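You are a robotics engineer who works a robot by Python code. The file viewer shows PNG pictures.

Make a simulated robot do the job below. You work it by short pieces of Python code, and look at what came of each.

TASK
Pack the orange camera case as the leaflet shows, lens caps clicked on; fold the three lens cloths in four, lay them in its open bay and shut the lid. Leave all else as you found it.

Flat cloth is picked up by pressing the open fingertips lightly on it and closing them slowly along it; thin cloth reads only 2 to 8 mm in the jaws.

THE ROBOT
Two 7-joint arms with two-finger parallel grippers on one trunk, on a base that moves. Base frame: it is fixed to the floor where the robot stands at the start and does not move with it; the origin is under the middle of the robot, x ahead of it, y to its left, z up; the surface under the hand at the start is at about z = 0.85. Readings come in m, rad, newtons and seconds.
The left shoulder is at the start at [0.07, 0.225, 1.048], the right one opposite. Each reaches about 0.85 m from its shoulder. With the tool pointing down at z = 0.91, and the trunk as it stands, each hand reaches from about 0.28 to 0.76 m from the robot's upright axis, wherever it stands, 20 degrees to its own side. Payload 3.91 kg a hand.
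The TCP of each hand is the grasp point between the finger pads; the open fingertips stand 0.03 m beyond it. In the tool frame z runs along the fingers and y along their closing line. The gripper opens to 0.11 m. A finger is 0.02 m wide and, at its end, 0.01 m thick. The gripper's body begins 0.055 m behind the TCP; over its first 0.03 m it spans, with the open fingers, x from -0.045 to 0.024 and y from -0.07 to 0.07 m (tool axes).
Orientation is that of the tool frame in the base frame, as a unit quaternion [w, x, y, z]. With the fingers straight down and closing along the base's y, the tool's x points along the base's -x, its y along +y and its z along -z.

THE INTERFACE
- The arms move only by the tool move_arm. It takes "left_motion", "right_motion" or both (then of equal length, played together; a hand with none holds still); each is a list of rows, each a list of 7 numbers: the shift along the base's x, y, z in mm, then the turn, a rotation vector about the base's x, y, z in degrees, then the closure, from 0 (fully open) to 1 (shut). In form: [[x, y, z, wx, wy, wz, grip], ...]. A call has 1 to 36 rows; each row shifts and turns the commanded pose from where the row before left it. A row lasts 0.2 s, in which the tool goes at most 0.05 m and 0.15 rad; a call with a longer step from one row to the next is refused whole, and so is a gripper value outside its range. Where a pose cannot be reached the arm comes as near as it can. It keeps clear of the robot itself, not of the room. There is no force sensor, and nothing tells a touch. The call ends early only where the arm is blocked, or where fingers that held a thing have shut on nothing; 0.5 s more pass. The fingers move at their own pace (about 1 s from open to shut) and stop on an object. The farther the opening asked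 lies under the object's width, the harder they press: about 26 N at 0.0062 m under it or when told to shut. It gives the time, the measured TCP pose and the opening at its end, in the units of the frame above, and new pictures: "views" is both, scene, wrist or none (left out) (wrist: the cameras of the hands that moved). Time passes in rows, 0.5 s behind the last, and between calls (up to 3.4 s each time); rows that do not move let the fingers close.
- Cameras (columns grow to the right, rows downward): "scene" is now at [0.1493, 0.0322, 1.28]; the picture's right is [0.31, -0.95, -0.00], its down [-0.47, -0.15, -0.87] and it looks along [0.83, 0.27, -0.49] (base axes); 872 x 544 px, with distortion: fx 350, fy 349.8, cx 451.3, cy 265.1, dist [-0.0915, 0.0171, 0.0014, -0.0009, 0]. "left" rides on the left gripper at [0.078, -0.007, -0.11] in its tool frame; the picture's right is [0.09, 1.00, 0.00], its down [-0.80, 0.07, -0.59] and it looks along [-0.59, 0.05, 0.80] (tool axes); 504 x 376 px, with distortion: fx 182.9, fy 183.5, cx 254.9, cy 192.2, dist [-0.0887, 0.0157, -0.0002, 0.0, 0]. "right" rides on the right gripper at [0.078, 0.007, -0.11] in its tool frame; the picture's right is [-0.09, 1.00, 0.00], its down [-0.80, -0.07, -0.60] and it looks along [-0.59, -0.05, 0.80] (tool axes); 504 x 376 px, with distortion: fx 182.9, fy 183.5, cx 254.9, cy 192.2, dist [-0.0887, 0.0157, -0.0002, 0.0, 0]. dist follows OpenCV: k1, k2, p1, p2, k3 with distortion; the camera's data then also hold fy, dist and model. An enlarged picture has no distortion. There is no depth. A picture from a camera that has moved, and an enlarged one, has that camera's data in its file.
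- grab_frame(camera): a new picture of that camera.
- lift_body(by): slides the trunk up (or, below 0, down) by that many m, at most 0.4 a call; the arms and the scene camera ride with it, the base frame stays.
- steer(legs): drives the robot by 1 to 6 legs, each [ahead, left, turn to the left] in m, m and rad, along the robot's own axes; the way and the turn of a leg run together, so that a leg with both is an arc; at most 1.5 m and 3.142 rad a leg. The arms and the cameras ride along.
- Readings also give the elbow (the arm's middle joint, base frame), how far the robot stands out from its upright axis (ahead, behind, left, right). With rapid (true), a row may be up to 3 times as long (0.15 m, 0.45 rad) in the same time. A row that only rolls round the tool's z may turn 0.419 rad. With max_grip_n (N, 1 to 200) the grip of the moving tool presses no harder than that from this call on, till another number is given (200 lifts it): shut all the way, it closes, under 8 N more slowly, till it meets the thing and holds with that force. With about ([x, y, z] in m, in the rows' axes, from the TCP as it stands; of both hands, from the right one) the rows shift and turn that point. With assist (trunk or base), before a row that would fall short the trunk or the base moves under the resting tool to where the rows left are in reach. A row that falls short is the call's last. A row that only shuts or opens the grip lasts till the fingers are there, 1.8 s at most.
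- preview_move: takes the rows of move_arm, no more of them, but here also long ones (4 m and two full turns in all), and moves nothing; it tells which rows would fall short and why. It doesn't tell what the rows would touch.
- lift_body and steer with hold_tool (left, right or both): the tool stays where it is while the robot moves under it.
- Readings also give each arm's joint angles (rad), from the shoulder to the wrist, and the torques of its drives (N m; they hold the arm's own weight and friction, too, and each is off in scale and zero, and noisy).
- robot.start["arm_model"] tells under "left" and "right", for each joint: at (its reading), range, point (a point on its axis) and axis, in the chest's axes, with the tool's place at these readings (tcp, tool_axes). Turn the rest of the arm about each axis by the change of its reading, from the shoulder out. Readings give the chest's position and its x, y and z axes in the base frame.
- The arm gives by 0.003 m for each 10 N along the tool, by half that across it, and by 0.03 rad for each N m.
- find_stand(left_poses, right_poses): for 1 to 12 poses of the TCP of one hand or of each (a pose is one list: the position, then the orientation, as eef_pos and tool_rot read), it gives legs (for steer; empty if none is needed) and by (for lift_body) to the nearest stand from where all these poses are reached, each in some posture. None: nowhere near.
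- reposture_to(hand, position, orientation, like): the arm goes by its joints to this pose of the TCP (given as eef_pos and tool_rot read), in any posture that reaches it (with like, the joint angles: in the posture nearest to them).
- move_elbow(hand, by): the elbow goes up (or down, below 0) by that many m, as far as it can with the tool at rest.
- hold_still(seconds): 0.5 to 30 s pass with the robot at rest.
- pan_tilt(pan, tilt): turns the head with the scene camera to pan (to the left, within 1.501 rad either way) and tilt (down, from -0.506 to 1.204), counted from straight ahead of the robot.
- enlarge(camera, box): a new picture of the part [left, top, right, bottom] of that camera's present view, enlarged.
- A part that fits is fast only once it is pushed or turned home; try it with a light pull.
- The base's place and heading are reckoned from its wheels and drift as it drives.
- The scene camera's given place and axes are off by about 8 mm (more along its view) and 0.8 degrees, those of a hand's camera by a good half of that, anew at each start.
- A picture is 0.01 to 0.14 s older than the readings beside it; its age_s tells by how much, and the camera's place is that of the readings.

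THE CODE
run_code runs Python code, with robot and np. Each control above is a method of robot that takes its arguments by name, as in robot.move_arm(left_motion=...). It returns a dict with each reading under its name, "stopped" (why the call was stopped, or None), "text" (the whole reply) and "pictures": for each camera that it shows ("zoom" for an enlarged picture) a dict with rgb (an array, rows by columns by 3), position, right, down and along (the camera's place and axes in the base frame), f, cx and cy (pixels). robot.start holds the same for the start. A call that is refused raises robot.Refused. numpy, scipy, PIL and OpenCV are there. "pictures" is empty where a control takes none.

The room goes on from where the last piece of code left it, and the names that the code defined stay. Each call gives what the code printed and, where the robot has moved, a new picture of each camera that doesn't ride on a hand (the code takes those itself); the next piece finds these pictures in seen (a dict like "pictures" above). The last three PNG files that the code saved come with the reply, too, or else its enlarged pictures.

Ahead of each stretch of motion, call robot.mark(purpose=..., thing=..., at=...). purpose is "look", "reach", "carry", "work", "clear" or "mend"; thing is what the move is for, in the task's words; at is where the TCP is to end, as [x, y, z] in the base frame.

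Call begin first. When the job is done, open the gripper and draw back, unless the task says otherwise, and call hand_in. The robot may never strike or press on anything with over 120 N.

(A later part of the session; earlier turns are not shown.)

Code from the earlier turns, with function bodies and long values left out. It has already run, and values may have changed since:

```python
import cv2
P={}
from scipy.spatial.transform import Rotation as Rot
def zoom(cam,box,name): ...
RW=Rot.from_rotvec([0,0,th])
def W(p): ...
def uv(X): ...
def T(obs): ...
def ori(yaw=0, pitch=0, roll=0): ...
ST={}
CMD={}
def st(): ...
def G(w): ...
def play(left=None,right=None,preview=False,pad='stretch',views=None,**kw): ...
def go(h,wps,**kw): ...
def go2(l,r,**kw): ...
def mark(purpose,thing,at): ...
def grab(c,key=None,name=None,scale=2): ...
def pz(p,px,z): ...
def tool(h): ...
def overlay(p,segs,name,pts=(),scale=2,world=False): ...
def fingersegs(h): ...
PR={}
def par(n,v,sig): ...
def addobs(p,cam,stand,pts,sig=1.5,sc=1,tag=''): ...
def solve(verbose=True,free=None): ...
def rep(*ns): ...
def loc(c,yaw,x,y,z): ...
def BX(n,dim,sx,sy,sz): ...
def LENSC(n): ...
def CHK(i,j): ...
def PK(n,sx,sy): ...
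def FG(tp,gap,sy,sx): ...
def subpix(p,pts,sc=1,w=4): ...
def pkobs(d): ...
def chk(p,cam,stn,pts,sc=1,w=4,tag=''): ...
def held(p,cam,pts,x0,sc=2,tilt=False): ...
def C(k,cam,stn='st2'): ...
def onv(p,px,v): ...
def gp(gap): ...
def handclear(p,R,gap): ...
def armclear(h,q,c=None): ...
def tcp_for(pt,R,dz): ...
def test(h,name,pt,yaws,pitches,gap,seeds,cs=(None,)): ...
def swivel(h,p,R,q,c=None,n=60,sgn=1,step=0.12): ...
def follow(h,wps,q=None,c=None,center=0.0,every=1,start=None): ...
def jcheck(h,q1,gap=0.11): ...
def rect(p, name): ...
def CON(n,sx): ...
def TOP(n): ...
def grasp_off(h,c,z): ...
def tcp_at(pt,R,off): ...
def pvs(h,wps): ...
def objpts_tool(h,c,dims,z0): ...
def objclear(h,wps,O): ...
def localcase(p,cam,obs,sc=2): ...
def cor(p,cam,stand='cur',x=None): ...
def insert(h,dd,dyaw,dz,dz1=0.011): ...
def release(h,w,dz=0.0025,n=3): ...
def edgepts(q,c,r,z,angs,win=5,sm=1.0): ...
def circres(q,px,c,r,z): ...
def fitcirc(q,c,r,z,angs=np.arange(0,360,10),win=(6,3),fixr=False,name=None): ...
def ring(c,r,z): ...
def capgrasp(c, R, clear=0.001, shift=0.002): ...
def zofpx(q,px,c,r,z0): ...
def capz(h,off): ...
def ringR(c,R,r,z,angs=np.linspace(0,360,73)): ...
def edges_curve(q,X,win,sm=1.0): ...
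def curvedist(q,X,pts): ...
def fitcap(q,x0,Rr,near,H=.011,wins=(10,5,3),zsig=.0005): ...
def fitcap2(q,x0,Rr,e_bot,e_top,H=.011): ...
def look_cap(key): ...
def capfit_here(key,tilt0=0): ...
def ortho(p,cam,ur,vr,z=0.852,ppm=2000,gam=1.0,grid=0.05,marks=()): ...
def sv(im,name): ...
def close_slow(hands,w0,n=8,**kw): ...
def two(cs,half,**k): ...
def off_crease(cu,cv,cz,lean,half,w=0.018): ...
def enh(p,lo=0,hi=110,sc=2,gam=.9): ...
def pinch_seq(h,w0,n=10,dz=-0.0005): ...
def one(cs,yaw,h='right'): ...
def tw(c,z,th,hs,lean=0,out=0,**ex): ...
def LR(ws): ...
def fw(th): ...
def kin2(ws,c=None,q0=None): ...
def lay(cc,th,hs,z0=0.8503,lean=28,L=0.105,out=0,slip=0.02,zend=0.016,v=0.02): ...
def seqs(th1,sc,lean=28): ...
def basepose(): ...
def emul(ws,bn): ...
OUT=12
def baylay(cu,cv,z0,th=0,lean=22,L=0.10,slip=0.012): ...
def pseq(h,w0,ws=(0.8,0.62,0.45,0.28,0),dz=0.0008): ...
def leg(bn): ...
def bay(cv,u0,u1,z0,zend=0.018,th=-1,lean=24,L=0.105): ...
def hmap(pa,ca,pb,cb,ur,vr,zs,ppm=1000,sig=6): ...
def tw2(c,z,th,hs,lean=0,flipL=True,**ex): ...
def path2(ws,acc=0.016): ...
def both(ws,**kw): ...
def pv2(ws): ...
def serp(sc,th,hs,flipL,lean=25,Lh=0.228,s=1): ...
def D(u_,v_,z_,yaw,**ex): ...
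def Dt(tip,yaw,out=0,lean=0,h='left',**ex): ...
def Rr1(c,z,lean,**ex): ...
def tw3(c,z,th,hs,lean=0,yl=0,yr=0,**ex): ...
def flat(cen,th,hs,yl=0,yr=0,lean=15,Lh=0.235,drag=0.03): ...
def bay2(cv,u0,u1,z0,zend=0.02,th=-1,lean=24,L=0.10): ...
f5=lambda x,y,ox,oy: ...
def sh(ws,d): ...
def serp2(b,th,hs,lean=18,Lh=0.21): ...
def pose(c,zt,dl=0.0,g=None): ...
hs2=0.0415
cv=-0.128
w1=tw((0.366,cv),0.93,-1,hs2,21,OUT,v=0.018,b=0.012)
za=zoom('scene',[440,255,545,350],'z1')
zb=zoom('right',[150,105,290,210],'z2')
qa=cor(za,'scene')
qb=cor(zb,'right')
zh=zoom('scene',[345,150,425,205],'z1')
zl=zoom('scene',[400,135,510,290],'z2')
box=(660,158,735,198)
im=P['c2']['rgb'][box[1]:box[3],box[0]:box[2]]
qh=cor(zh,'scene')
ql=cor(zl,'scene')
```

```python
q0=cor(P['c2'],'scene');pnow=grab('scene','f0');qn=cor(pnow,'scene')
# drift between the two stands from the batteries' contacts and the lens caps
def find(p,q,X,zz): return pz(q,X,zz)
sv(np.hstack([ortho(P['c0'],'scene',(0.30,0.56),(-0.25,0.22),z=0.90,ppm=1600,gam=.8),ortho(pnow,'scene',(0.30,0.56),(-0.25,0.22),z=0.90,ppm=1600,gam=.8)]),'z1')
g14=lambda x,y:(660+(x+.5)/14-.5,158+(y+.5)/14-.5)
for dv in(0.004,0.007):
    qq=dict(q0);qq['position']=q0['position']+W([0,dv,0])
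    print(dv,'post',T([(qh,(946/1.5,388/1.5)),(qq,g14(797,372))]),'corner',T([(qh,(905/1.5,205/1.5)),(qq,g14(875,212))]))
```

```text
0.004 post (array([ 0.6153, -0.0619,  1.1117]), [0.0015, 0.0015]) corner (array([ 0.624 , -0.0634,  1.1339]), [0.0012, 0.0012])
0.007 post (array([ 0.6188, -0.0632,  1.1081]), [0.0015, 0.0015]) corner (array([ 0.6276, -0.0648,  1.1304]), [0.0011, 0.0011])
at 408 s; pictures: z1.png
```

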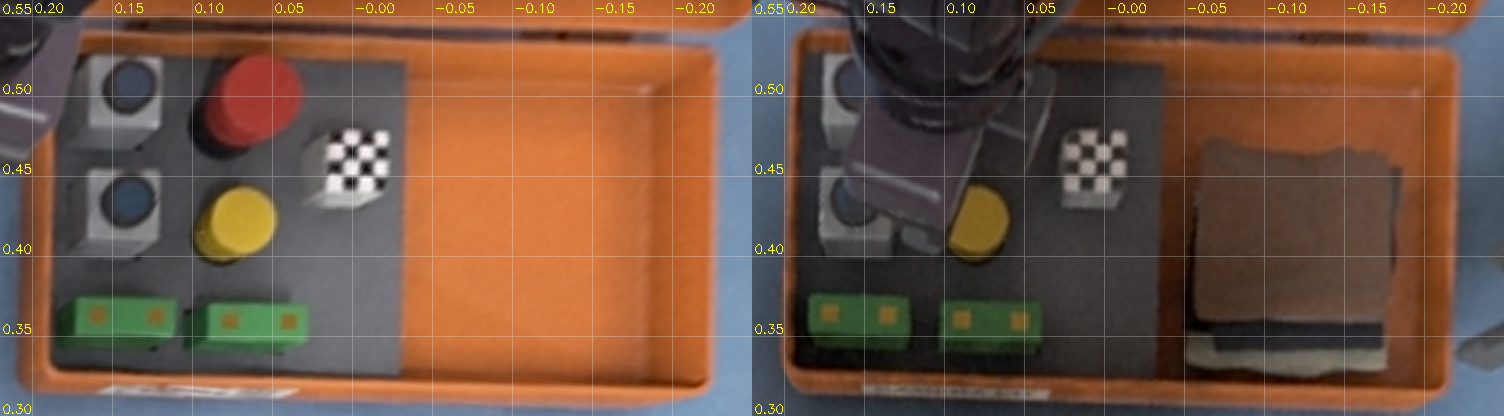

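```python
HG=np.array([0.538,0.899]);BAR=np.array([0.626,1.1325]);vb=-0.015
def barpose(phi,lam,d,bar=None,**ex):
    r=np.linalg.norm((BAR if bar is None else bar)-HG);pt=HG+r*np.array([np.cos(np.radians(phi)),np.sin(np.radians(phi))])
    R=RW*Rot.from_euler('z',-1,degrees=True)*Rot.from_euler('y',-lam,degrees=True)*RW.inv()*ori(90)
    o=dict(p=tcp_for([pt[0],vb,pt[1]],R,0.03-d),R=R);o.update(ex);return o
def lidclear(w,phi,gap):
    X=np.array(w['p'])+(RW.inv()*w['R']).apply(gp(gap));a=np.radians(phi+3.7);er=np.array([np.cos(a),np.sin(a)]);en=np.array([np.sin(a),-np.cos(a)])
    Y=X[:,[0,2]]-HG;r=Y@er;n=Y@en;dr=np.maximum(np.maximum(r-0.225,-r),0);dn=np.maximum(np.maximum(n-0.034,-n),0)
    case=np.hypot(np.maximum(0.313-X[:,0],0),np.maximum(X[:,2]-0.90,0))
    return np.hypot(dr,dn).min().round(4),case.min().round(4)
ph0=np.degrees(np.arctan2(*(BAR-HG)[::-1]));print(ph0)
def arc(l0,l1,d=0.009,ph1=176.3,n=12,v=0.025): return [barpose(ph0+(ph1-ph0)*t,l0+(l1-l0)*t,d,v=v,b=0.02) for t in np.linspace(0,1,n+1)]
for l0,l1 in((20,35),(25,45),(30,50),(15,30)):
    A=arc(l0,l1);pre=dict(A[0]);pre['p']=A[0]['p']-(RW.inv()*A[0]['R']).apply([0,0,0.05])
    print(l0,l1,pvs('right',[dict(p=[0.45,-0.1,1.17],R=A[0]['R']),pre]+A),[lidclear(w,ph,0.012) for w,ph in zip(A[::3],np.linspace(ph0,176.3,5))],lidclear(A[0],ph0,0.03))
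```

```text
69.34989518935305
20 35 every row is in reach [(np.float64(0.0066), np.float64(0.2182)), (np.float64(0.0111), np.float64(0.232)), (np.float64(0.0124), np.float64(0.1929)), (np.float64(0.0072), np.float64(0.1089)), (np.float64(0.0048), np.float64(0.0177))] (np.float64(0.0011), np.float64(0.2152))
25 45 right hand would fall short: row 32, 33, 34 (row 32: joint 3 at its end (1 is at the shoulder); short by 0.026 m and 0.017 rad [(np.float64(0.0059), np.float64(0.2172)), (np.float64(0.0097), np.float64(0.2308)), (np.float64(0.0145), np.float64(0.1916)), (np.float64(0.0089), np.float64(0.1076)), (np.float64(0.0055), np.float64(0.0185))] (np.float64(0.0), np.float64(0.2134))
30 50 right hand would fall short: row 31, 32, 33, 34 (row 31: the arm would meet the robot's body; short by 0.003 m and 0.0 rad [(np.float64(0.0054), np.float64(0.2162)), (np.float64(0.0086), np.float64(0.23)), (np.float64(0.0139), np.float64(0.1909)), (np.float64(0.01), np.float64(0.107)), (np.float64(0.006), np.float64(0.0191))] (np.float64(0.0), np.float64(0.2117))
15 30 every row is in reach [(np.float64(0.0073), np.float64(0.2194)), (np.float64(0.0124), np.float64(0.2331)), (np.float64(0.0111), np.float64(0.1939)), (np.float64(0.0064), np.float64(0.1098)), (np.float64(0.0046), np.float64(0.0165))] (np.float64(0.0029), np.float64(0.2171))
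at 408 s; pictures: scene
```

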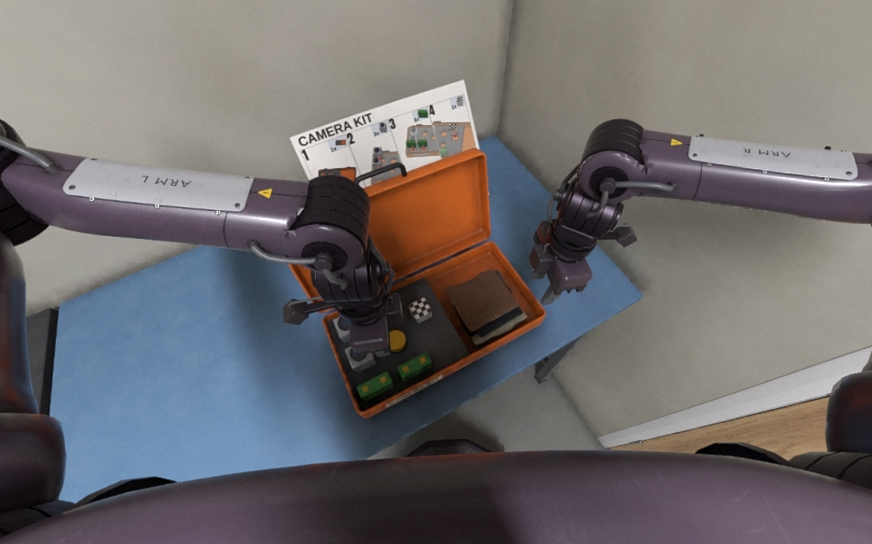

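```python
A=arc(15,32);ax=(RW.inv()*A[0]['R']).apply([0,0,1]);pre=dict(p=A[0]['p']-ax*0.04,R=A[0]['R'],g=G(0.03))
ws=[[dict(p=[0.36,0.27,1.05],R=ori(-105),g=G(0.06),b=0.06),dict(p=[0.48,-0.08,1.205],R=A[0]['R'],g=G(0.03),b=0.06)],[dict(p=[0.33,0.36,1.04],R=ori(-100),g=G(0.08)),pre]]
t=pv2(ws);print(t,pre['p'])
print(np.min([handclear(uv(p_),R_,0.04)[0] for p_,R_,g_ in path2(ws)[1]]))
if 'every' in t:
    mark('reach','lid of the camera case',A[0]['p']);both(ws);st()
    z1=zoom('right',[160,60,340,220],'z1');sv(enh(z1,0,130,2),'z1')
    z2=zoom('scene',[335,110,435,205],'z2');sv(enh(z2,0,170,1.3),'z2')
```

```text
left hand would fall short: row 7, 8, 9, 10, 11, 12 (row 7: joint 4, 5 at its end (1 is at the shoulder) @[0.36 0.27 1.05] [ 0.6102 -0.0147  1.1914]
0.030827710283369773
at 408 s; pictures: scene
```

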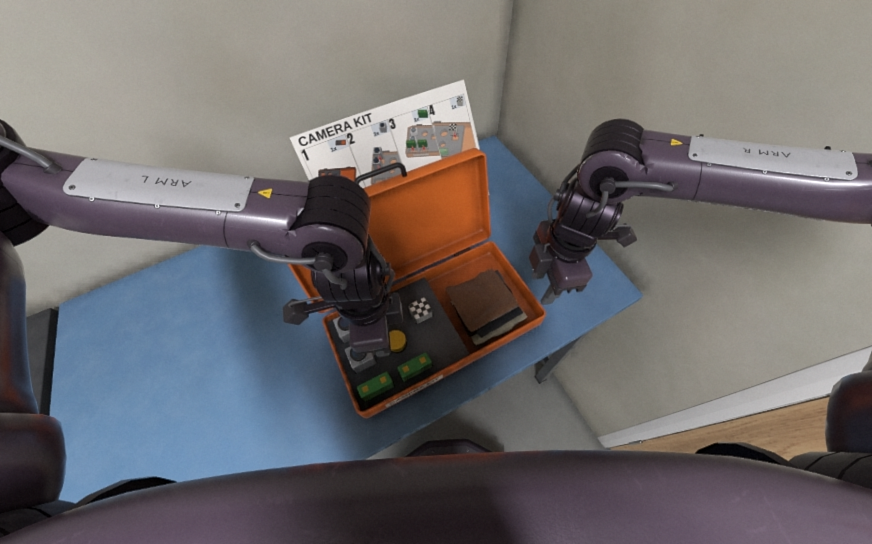

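```python
ws=[[dict(p=[0.43,0.25,1.03],R=ori(-105),g=G(0.06),b=0.06),dict(p=[0.48,-0.08,1.205],R=A[0]['R'],g=G(0.03),b=0.06)],[dict(p=[0.45,0.34,1.01],R=ori(-100),g=G(0.08)),pre]]
t=pv2(ws);print(t,pre['p'])
sq=path2(ws);print(np.min([handclear(uv(p_),R_,0.04)[0] for p_,R_,g_ in sq[1]]),np.min([handclear(uv(p_),R_,0.08)[0] for p_,R_,g_ in sq[0]]))
if 'every' in t:
    mark('reach','lid of the camera case',A[0]['p']);both(ws);st()
    z1=zoom('right',[160,60,340,220],'z1');sv(enh(z1,0,130,2),'z1')
    z2=zoom('scene',[335,110,435,205],'z2');sv(enh(z2,0,170,1.3),'z2')
```

```text
every row is in reach [ 0.6102 -0.0147  1.1914]
0.030827710283369773 0.09600630456188924
left [0.4505 0.3411 1.0097] ypr [-100.3   -0.    -0.2] gap 0.0787 err mm [ 0.5  1.1 -0.3] q [1.721, 1.557, -2.155, 2.279, -1.23, -0.278, 0.967] elbow [0.36 0.6  1.37]
right [ 0.6107 -0.0132  1.1917] ypr [ 89.   -0.  -15.1] gap 0.0319 err mm [0.5 1.6 0.3] q [1.918, -0.133, -1.929, 1.023, -1.189, 0.325, 0.766] elbow [ 0.27 -0.14  1.47]
t 412.0 stopped None chest [0.0448 0.1718 1.3785]
at 412 s; pictures: scene, z1.png, z2.png
```

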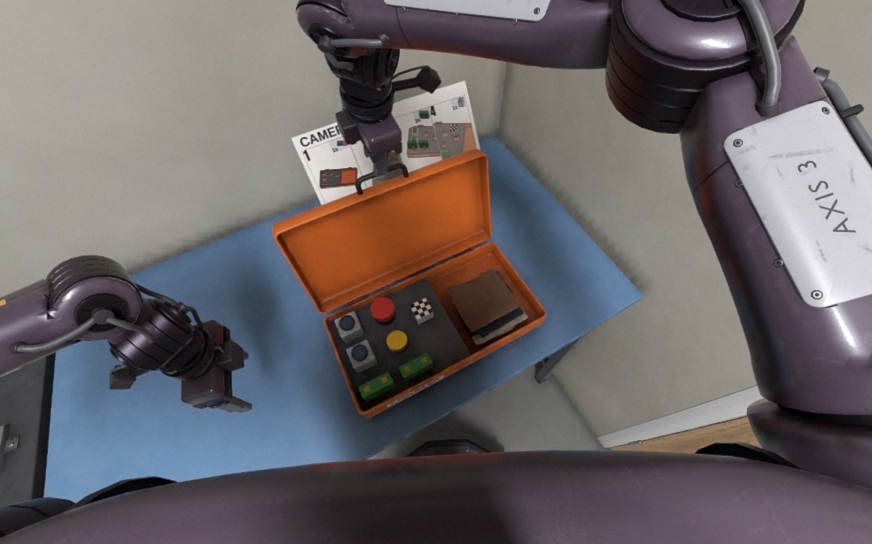

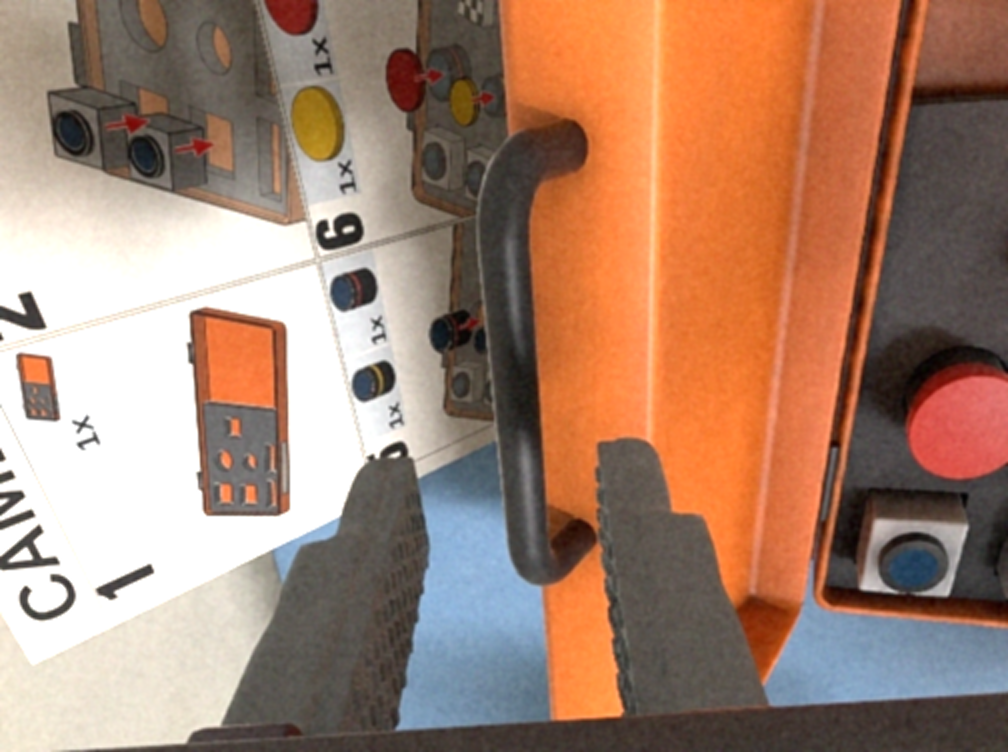

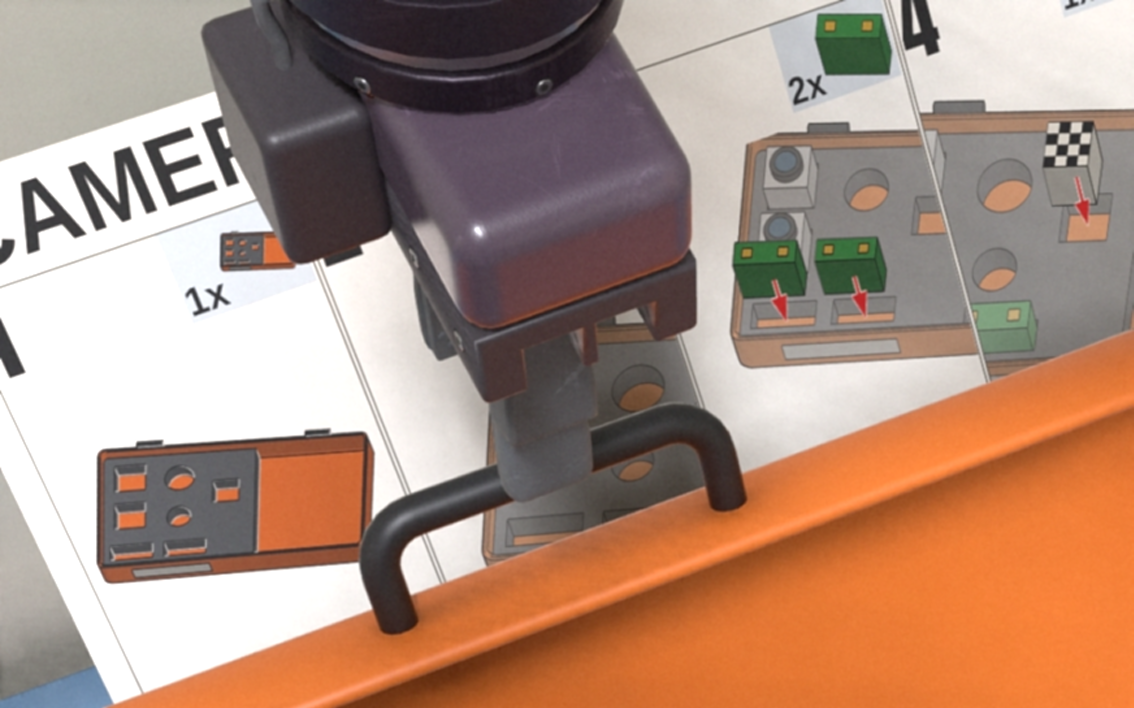

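```python
q1=cor(z1,'right');q2=cor(z2,'scene')
print('posts',T([(q1,(562/2,145/2)),(q2,(728/1.3,497/1.3))]),T([(q1,(578/2,537/2)),(q2,(398/1.3,620/1.3))]))
def plane(q,a,b_):
    o=uv(q['position']);A_=pz(q,a,1.0)-o;B_=pz(q,b_,1.0)-o;n=np.cross(A_,B_);n/=np.linalg.norm(n);return n,n@o
n1,d1=plane(q1,(504/2,250/2),(524/2,500/2));n2,d2=plane(q2,(450/1.3,497/1.3),(640/1.3,432/1.3))
for vv in(-0.05,-0.013,0.025): print(np.linalg.solve(np.array([n1,n2,[0,1,0]]),[d1,d2,vv]).round(4))
z3=zoom('scene',[320,275,380,315],'z3');q3=cor(z3,'scene')
```

```text
posts (array([ 0.6185, -0.0635,  1.1075]), [0.0, 0.0]) (array([0.6207, 0.0271, 1.1082]), [0.0001, 0.0001])
[ 0.6248 -0.05    1.1326]
[ 0.6256 -0.013   1.1337]
[0.6264 0.025  1.1349]
at 412 s; pictures: z3.png
```

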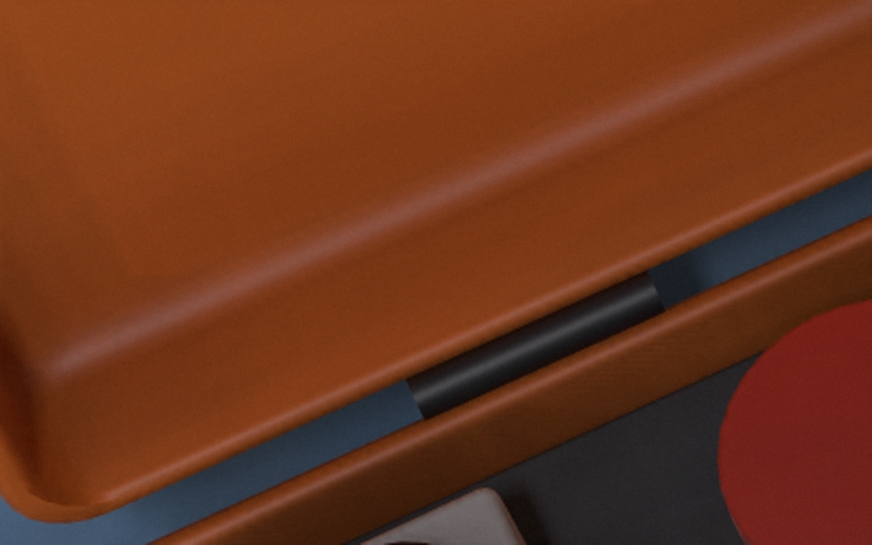

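```python
print(T([(q1,(829/2,483/2)),(q3,(535,347))]),pz(q3,(535,347),0.899))
BAR=np.array([0.6256,1.1337]);vb=-0.0165;ph0=np.degrees(np.arctan2(*(BAR-HG)[::-1]));print(ph0,np.linalg.norm(BAR-HG))
A=arc(15,32,d=0.010)
print([lidclear(w,ph,0.012) for w,ph in zip(A[::3],np.linspace(ph0,176.3,5))],lidclear(A[0],ph0,0.026))
go('right',[dict(A[0],g=G(0.026),v=0.015)]);st()
z1=zoom('right',[190,100,320,210],'z1');sv(enh(z1,0,130,2),'z1')
```

```text
(array([0.5445, 0.1153, 0.8963]), [0.0001, 0.0001]) [0.5431 0.1153 0.899 ]
69.5322915037295 0.25051516920138783
[(np.float64(0.0075), np.float64(0.2196)), (np.float64(0.0123), np.float64(0.233)), (np.float64(0.0113), np.float64(0.1933)), (np.float64(0.0068), np.float64(0.109)), (np.float64(0.0051), np.float64(0.0165))] (np.float64(0.0038), np.float64(0.2178))
left [0.4506 0.3415 1.0096] ypr [-100.3   -0.    -0.2] gap 0.0787 err mm [ 0.6  1.5 -0.4] q [1.721, 1.557, -2.155, 2.279, -1.23, -0.278, 0.967] elbow [0.36 0.6  1.37]
right [ 0.6208 -0.0142  1.1525] ypr [ 89.1  -0.  -15. ] gap 0.027 err mm [ 0.3  2.2 -0.5] q [1.838, -0.171, -1.97, 0.949, -1.141, 0.3, 0.744] elbow [ 0.28 -0.13  1.45]
t 413.3 stopped None chest [0.0451 0.1722 1.3785]
at 413 s; pictures: scene, z1.png
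```

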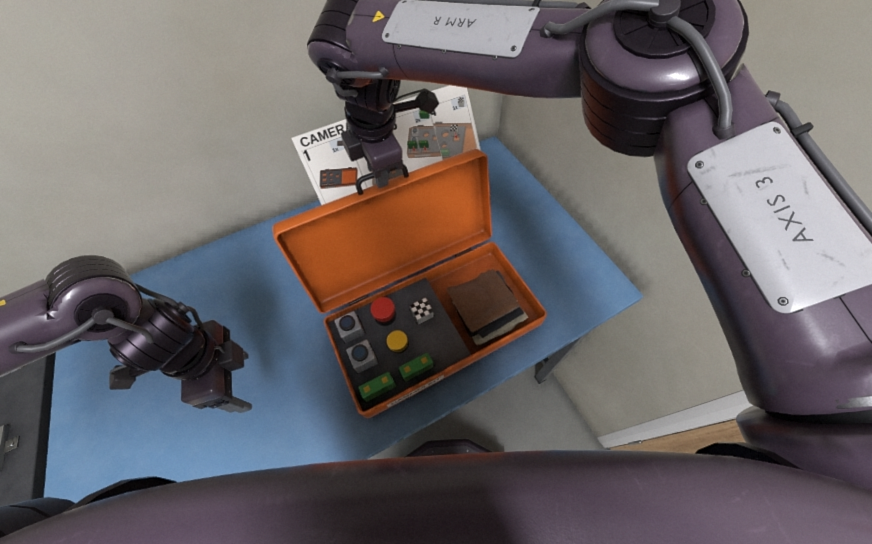

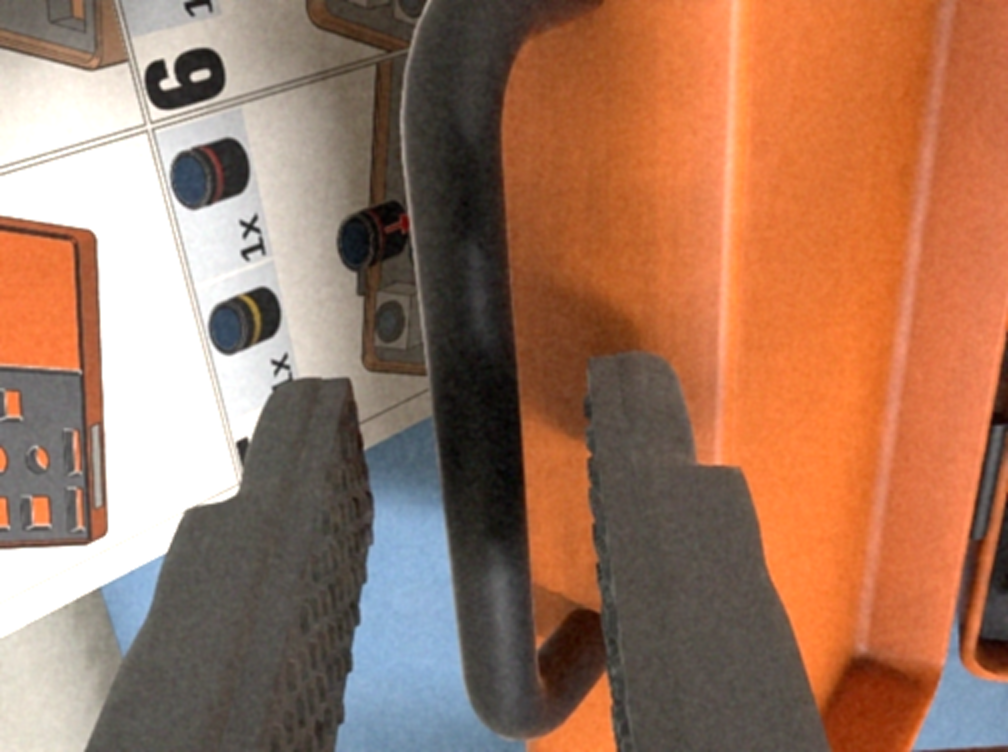

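```python
HG=np.array([0.5405,0.898]);ph0=np.degrees(np.arctan2(*(BAR-HG)[::-1]));A=arc(15,32,d=0.010,ph1=175.9,v=0.026)
mark('work','lid of the camera case',A[-1]['p'])
play(right=[(CMD['right'][0],CMD['right'][1],1.0)],max_grip_n=6);st()
if 0.007<ST['right_finger_gap']<0.014:
    go('right',A[1:9]);st()
    z1=zoom('right',[170,90,340,230],'z1');sv(enh(z1,0,130,2),'z1')
```

```text
left [0.45   0.3415 1.01  ] ypr [-100.3   -0.    -0.2] gap 0.0787 err mm [0.  1.5 0. ] q [1.721, 1.557, -2.155, 2.278, -1.23, -0.276, 0.965] elbow [0.36 0.6  1.37]
right [ 0.6193 -0.014   1.1526] ypr [ 89.1   0.1 -14.7] gap 0.0103 err mm [-1.1  2.4 -0.4] q [1.836, -0.171, -1.97, 0.948, -1.143, 0.3, 0.744] elbow [ 0.28 -0.13  1.45]
t 415.1 stopped None chest [0.0439 0.1721 1.3785]
left [0.4508 0.3416 1.0097] ypr [-100.3   -0.    -0.2] gap 0.0787 err mm [ 0.8  1.6 -0.3] q [1.721, 1.557, -2.155, 2.276, -1.232, -0.274, 0.965] elbow [0.36 0.6  1.37]
right [ 0.3374 -0.0127  1.0752] ypr [ 88.9   0.2 -26.4] gap 0.0103 err mm [-0.5  3.6  0.4] q [1.791, 0.401, -2.011, 2.342, -1.096, -0.553, 1.398] elbow [ 0.2  -0.28  1.43]
t 418.2 stopped None chest [0.0443 0.1722 1.3782]
at 418 s; pictures: scene, z1.png
```

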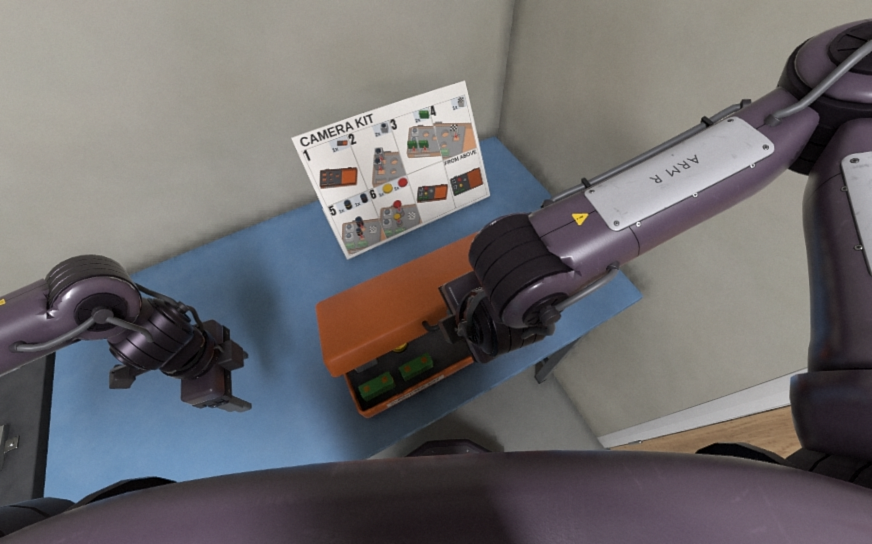

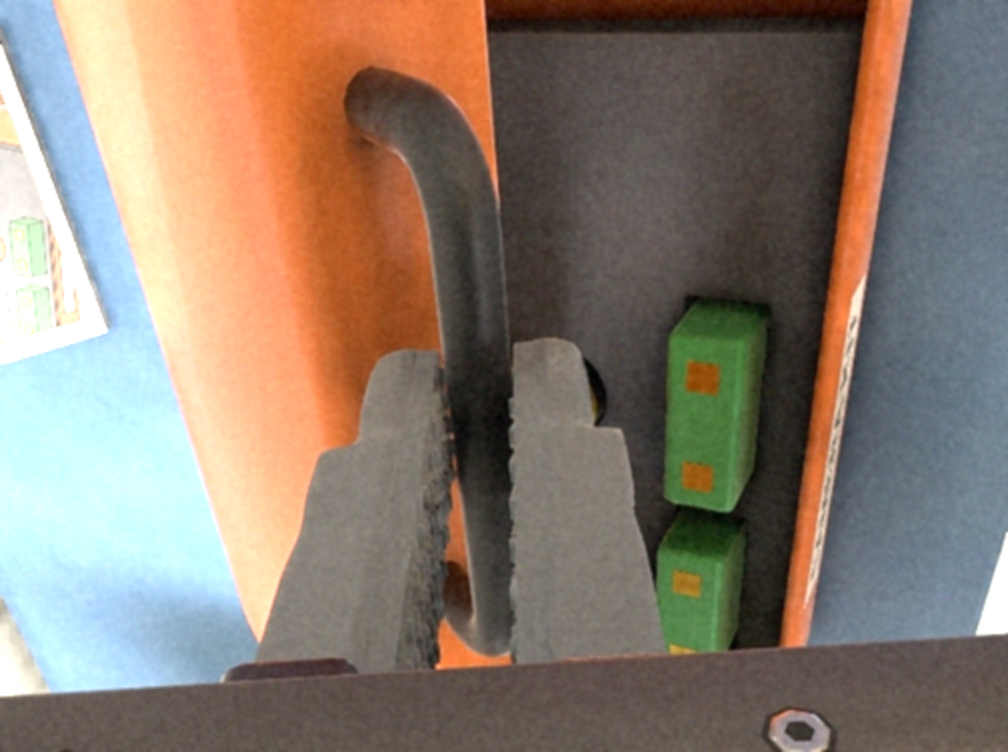

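```python
wp=A[9:12]+[dict(A[12],v=0.012),barpose(176.7,32,0.010,v=0.005)]
t=pvs('right',wp);print(t)
if 'every' in t:
    go('right',wp);st()
    z1=zoom('right',[150,70,360,240],'z1');sv(enh(z1,0,130,2),'z1')
    z2=zoom('scene',[315,290,455,430],'z2');sv(enh(z2,0,170,1.4),'z2')
```

```text
every row is in reach
left [0.4508 0.3422 1.0093] ypr [-100.3   -0.    -0.2] gap 0.0787 err mm [ 0.8  2.2 -0.7] q [1.717, 1.553, -2.159, 2.271, -1.225, -0.276, 0.963] elbow [0.36 0.6  1.37]
right [ 0.2818 -0.013   0.9353] ypr [ 88.5  -0.1 -33. ] gap 0.0106 err mm [2.1 3.3 5.9] q [1.511, 0.304, -2.543, 2.201, -0.288, -1.08, 0.892] elbow [ 0.22 -0.26  1.35]
t 420.6 stopped None chest [0.044  0.1728 1.3796]
at 423 s; pictures: scene, z1.png, z2.png
```

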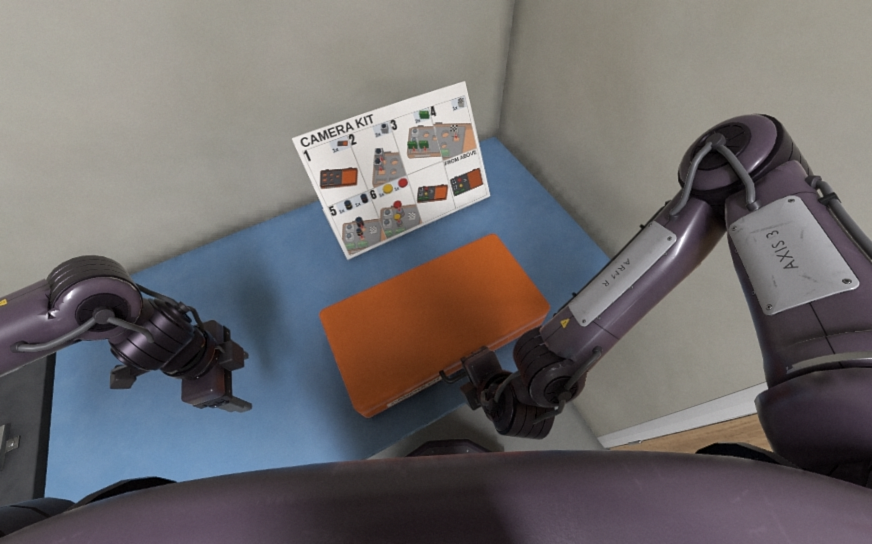

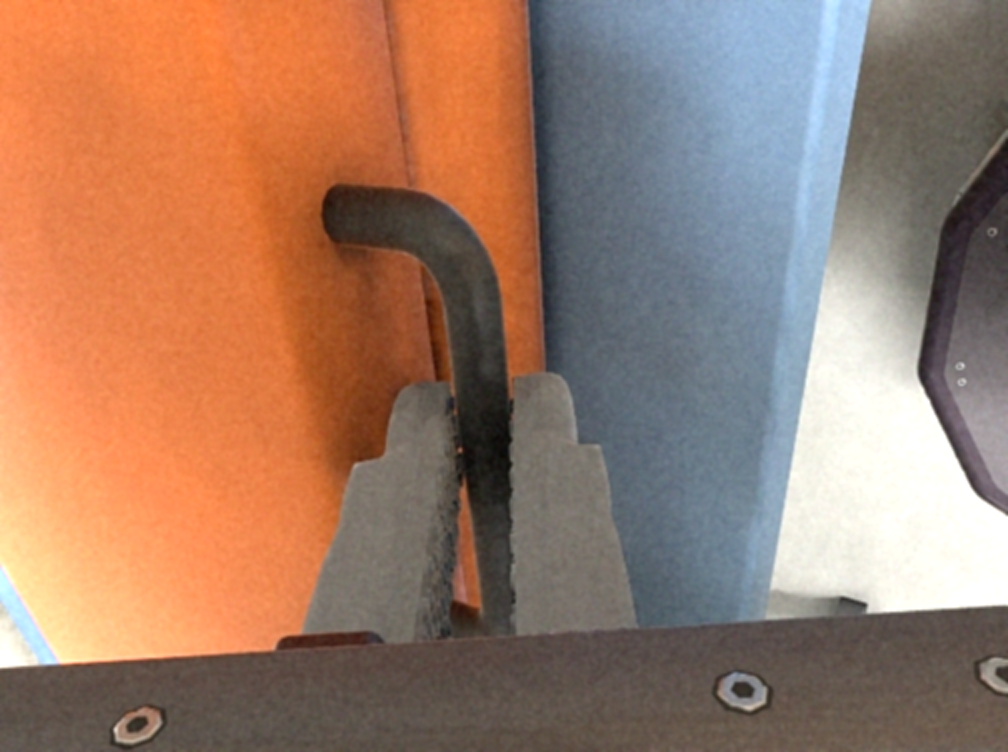

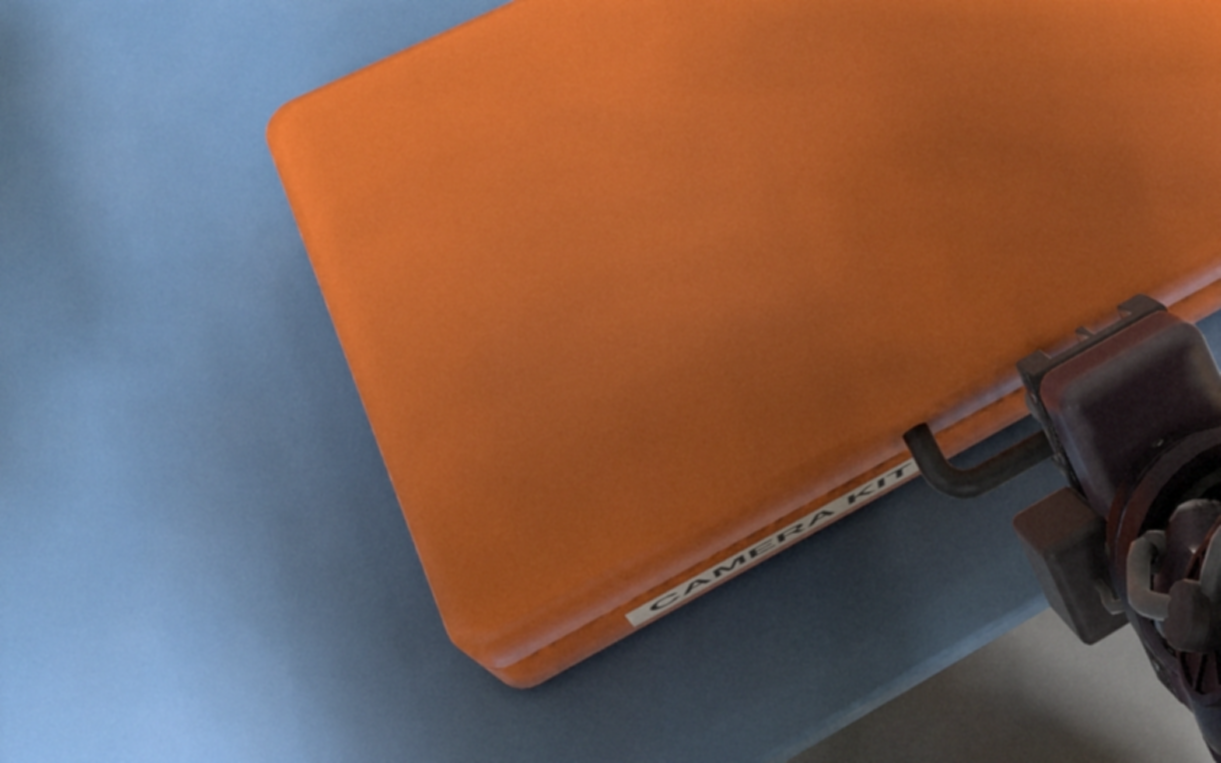

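```python
R=CMD['right'][1];c=uv(CMD['right'][0]);ax=(RW.inv()*R).apply([0,0,1])
mark('clear','lid of the camera case',(0.30,-0.17,1.06))
c1=c+[0.001,0,0.005]
play(right=[(W(c1),R,1.0),(W(c1),R,G(0.018)),(W(c1),R,G(0.018))],max_grip_n=200)
wp=[dict(p=c1-ax*0.022+[0,0,0.012],v=0.015,b=0.012),dict(p=[0.275,-0.05,1.0],R=RW*Rot.from_euler('y',-20,degrees=True)*RW.inv()*ori(85),g=G(0.04),b=0.04),dict(p=[0.29,-0.19,1.06],R=ori(70,4),g=0.0)]
t=pvs('right',wp);print(t)
if 'every' in t:
    go2([dict(g=0.0,d=[0,0,0.01])],wp);st()
    z1=zoom('scene',[300,215,570,430],'z1');sv(enh(z1,0,190,1.6),'z1')
    pr=grab('right');pl=grab('left');sv(np.hstack([enh(pl,0,180,1.5),enh(pr,0,140,1.5)]),'z2')
```

```text
every row is in reach
left [0.4495 0.3412 1.0209] ypr [-100.3    0.1   -0.1] gap 0.1075 err mm [-0.5  1.2  0.9] q [1.74, 1.58, -2.129, 2.297, -1.272, -0.257, 0.972] elbow [0.35 0.6  1.37]
right [ 0.2897 -0.1887  1.0602] ypr [70.   4.1 -0.1] gap 0.1098 err mm [-0.3  1.3  0.2] q [1.82, 0.967, -2.061, 2.128, -1.196, 0.005, 0.998] elbow [ 0.05 -0.35  1.41]
t 427.4 stopped None chest [0.0426 0.1704 1.3778]
at 427 s; pictures: scene, z1.png, z2.png
```

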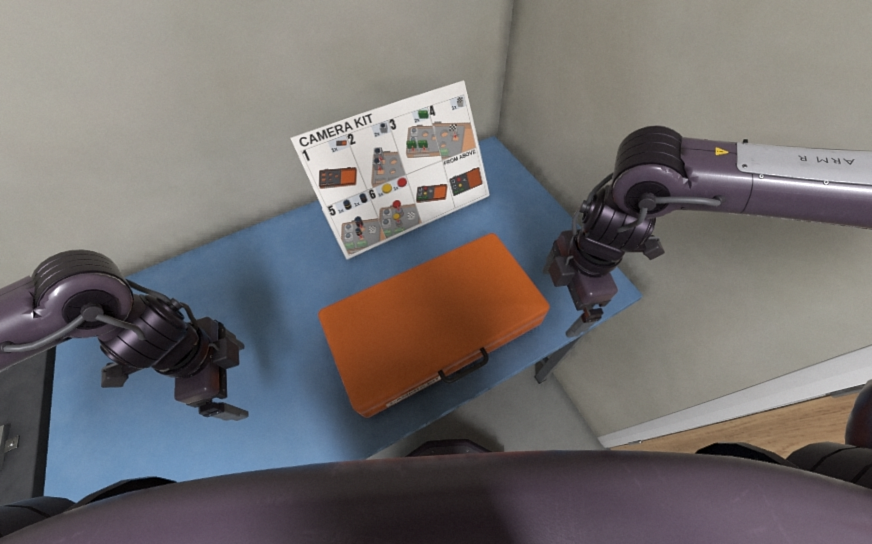

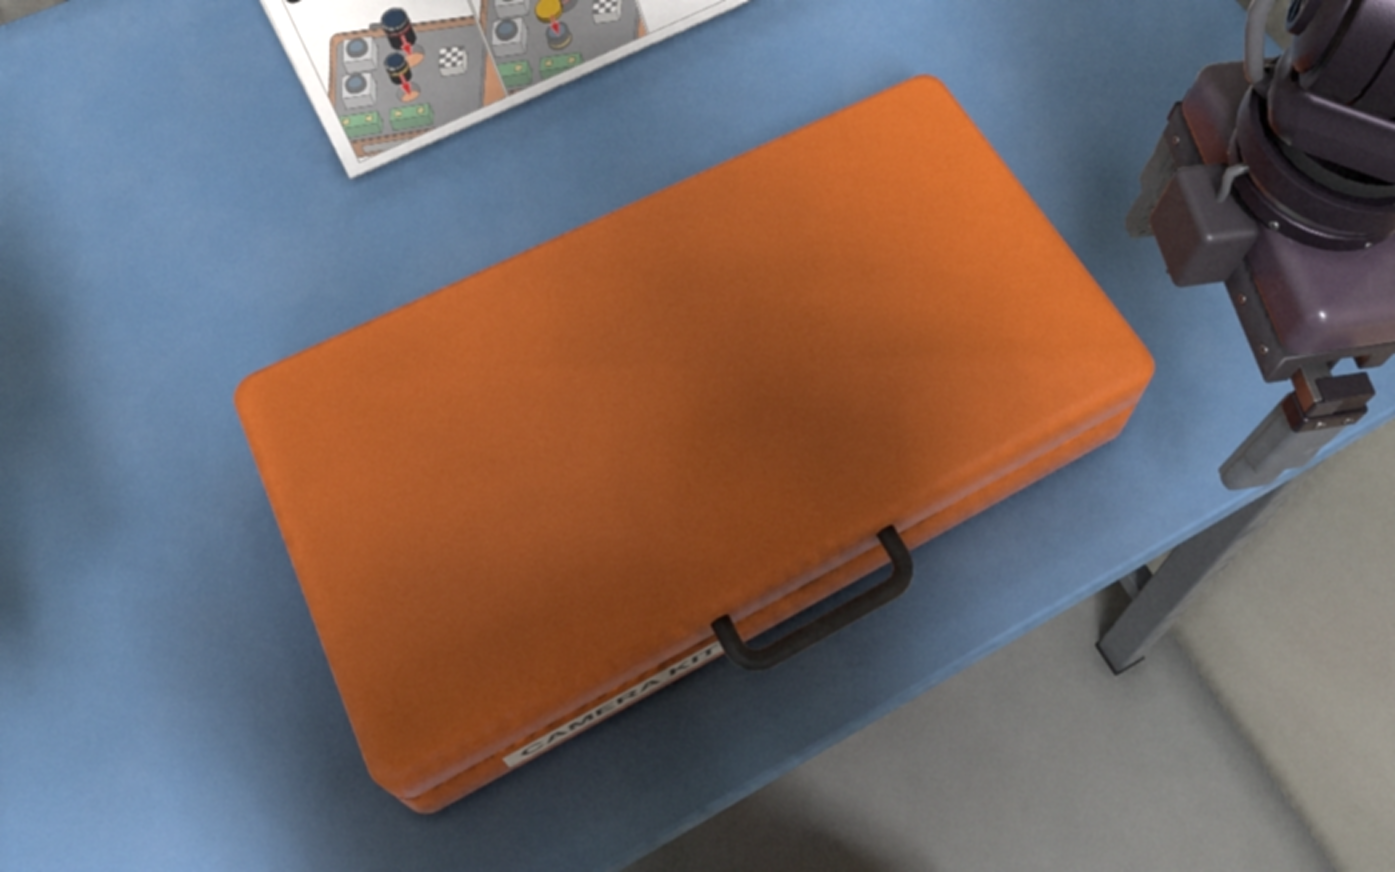

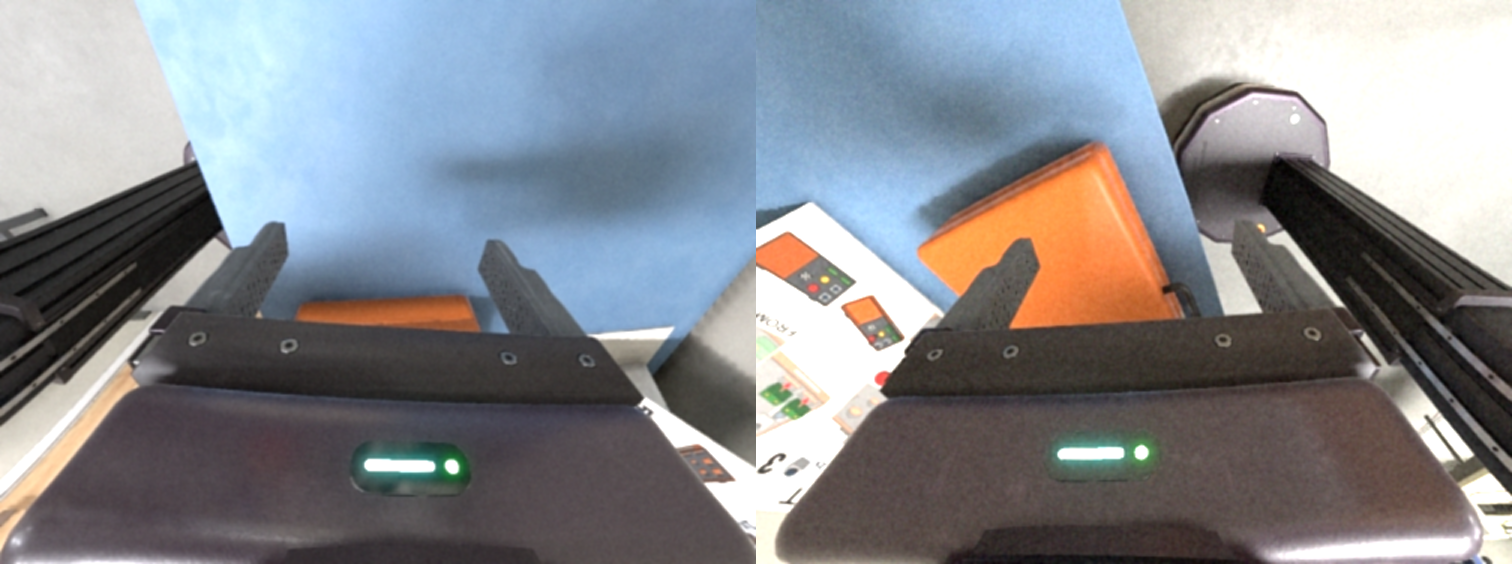

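```python
from PIL import Image
for cam in ['scene','left','right']:
    r = robot.grab_frame(camera=cam)
    Image.fromarray(r['pictures'][cam]['rgb']).save(f'final_{cam}.png')
print(r['text'][:1500])
```

```text
taken
at 427 s; pictures: final_scene.png, final_left.png, final_right.png
```

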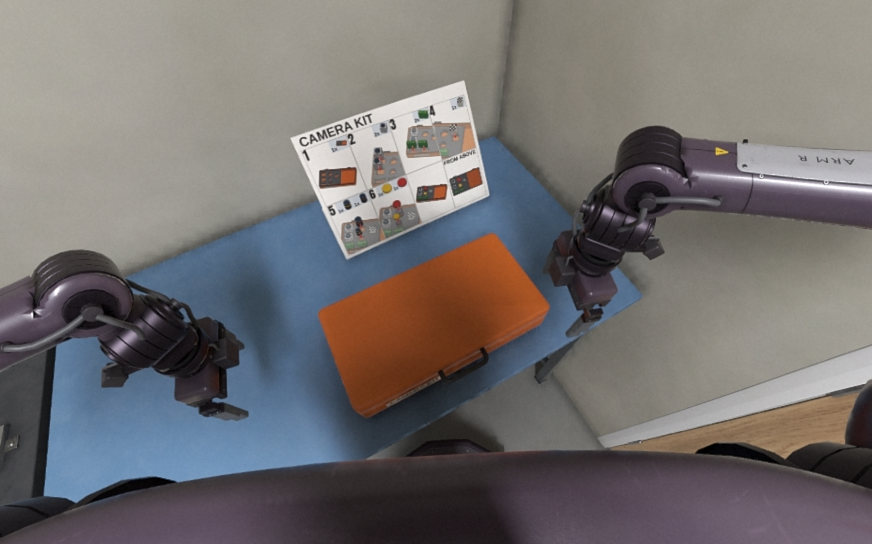

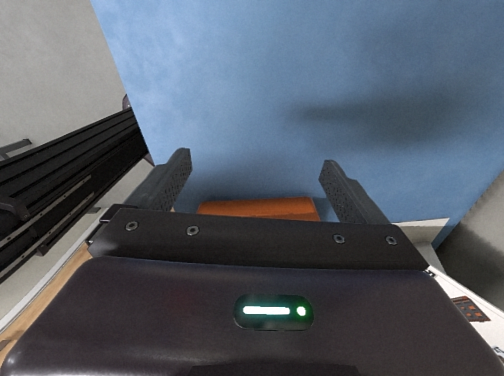

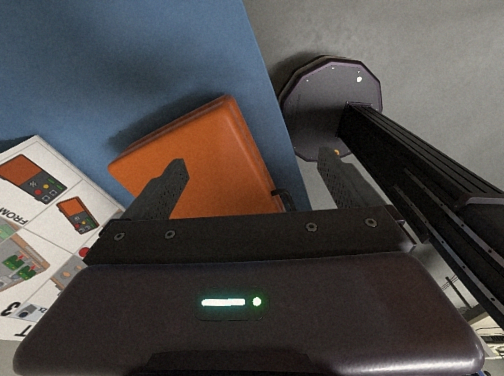

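```python
for i,(cam,box) in enumerate([('scene',[330,290,570,430]),('right',[100,85,290,210]),('left',[190,180,330,240])]):
    r = robot.enlarge(camera=cam, box=box)
    Image.fromarray(r['pictures']['zoom']['rgb']).save(f'final_z{i}.png')
```

```text
at 427 s; pictures: final_z0.png, final_z1.png, final_z2.png
```

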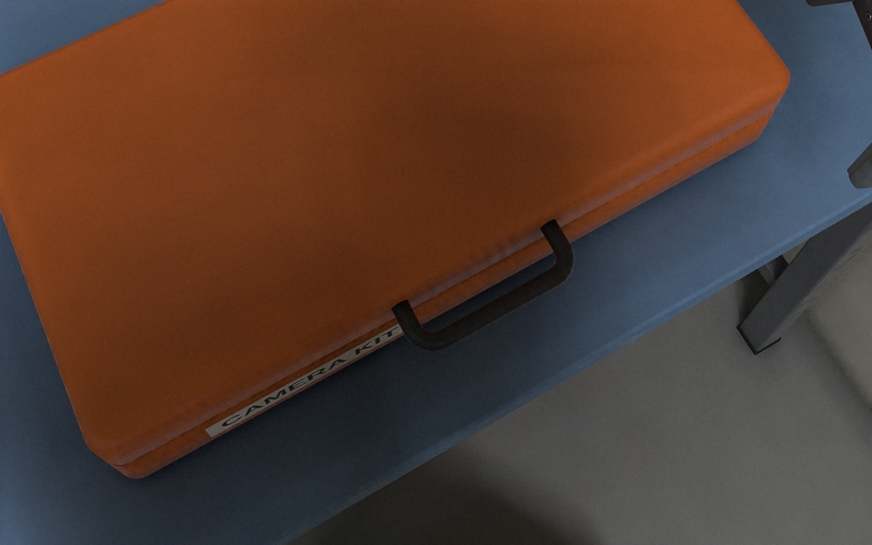

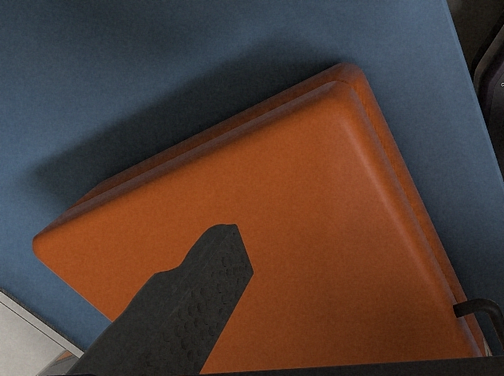

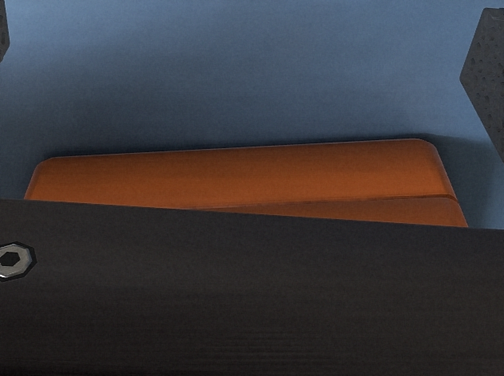

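Request:
hand_in()

```text
Handed in.
```

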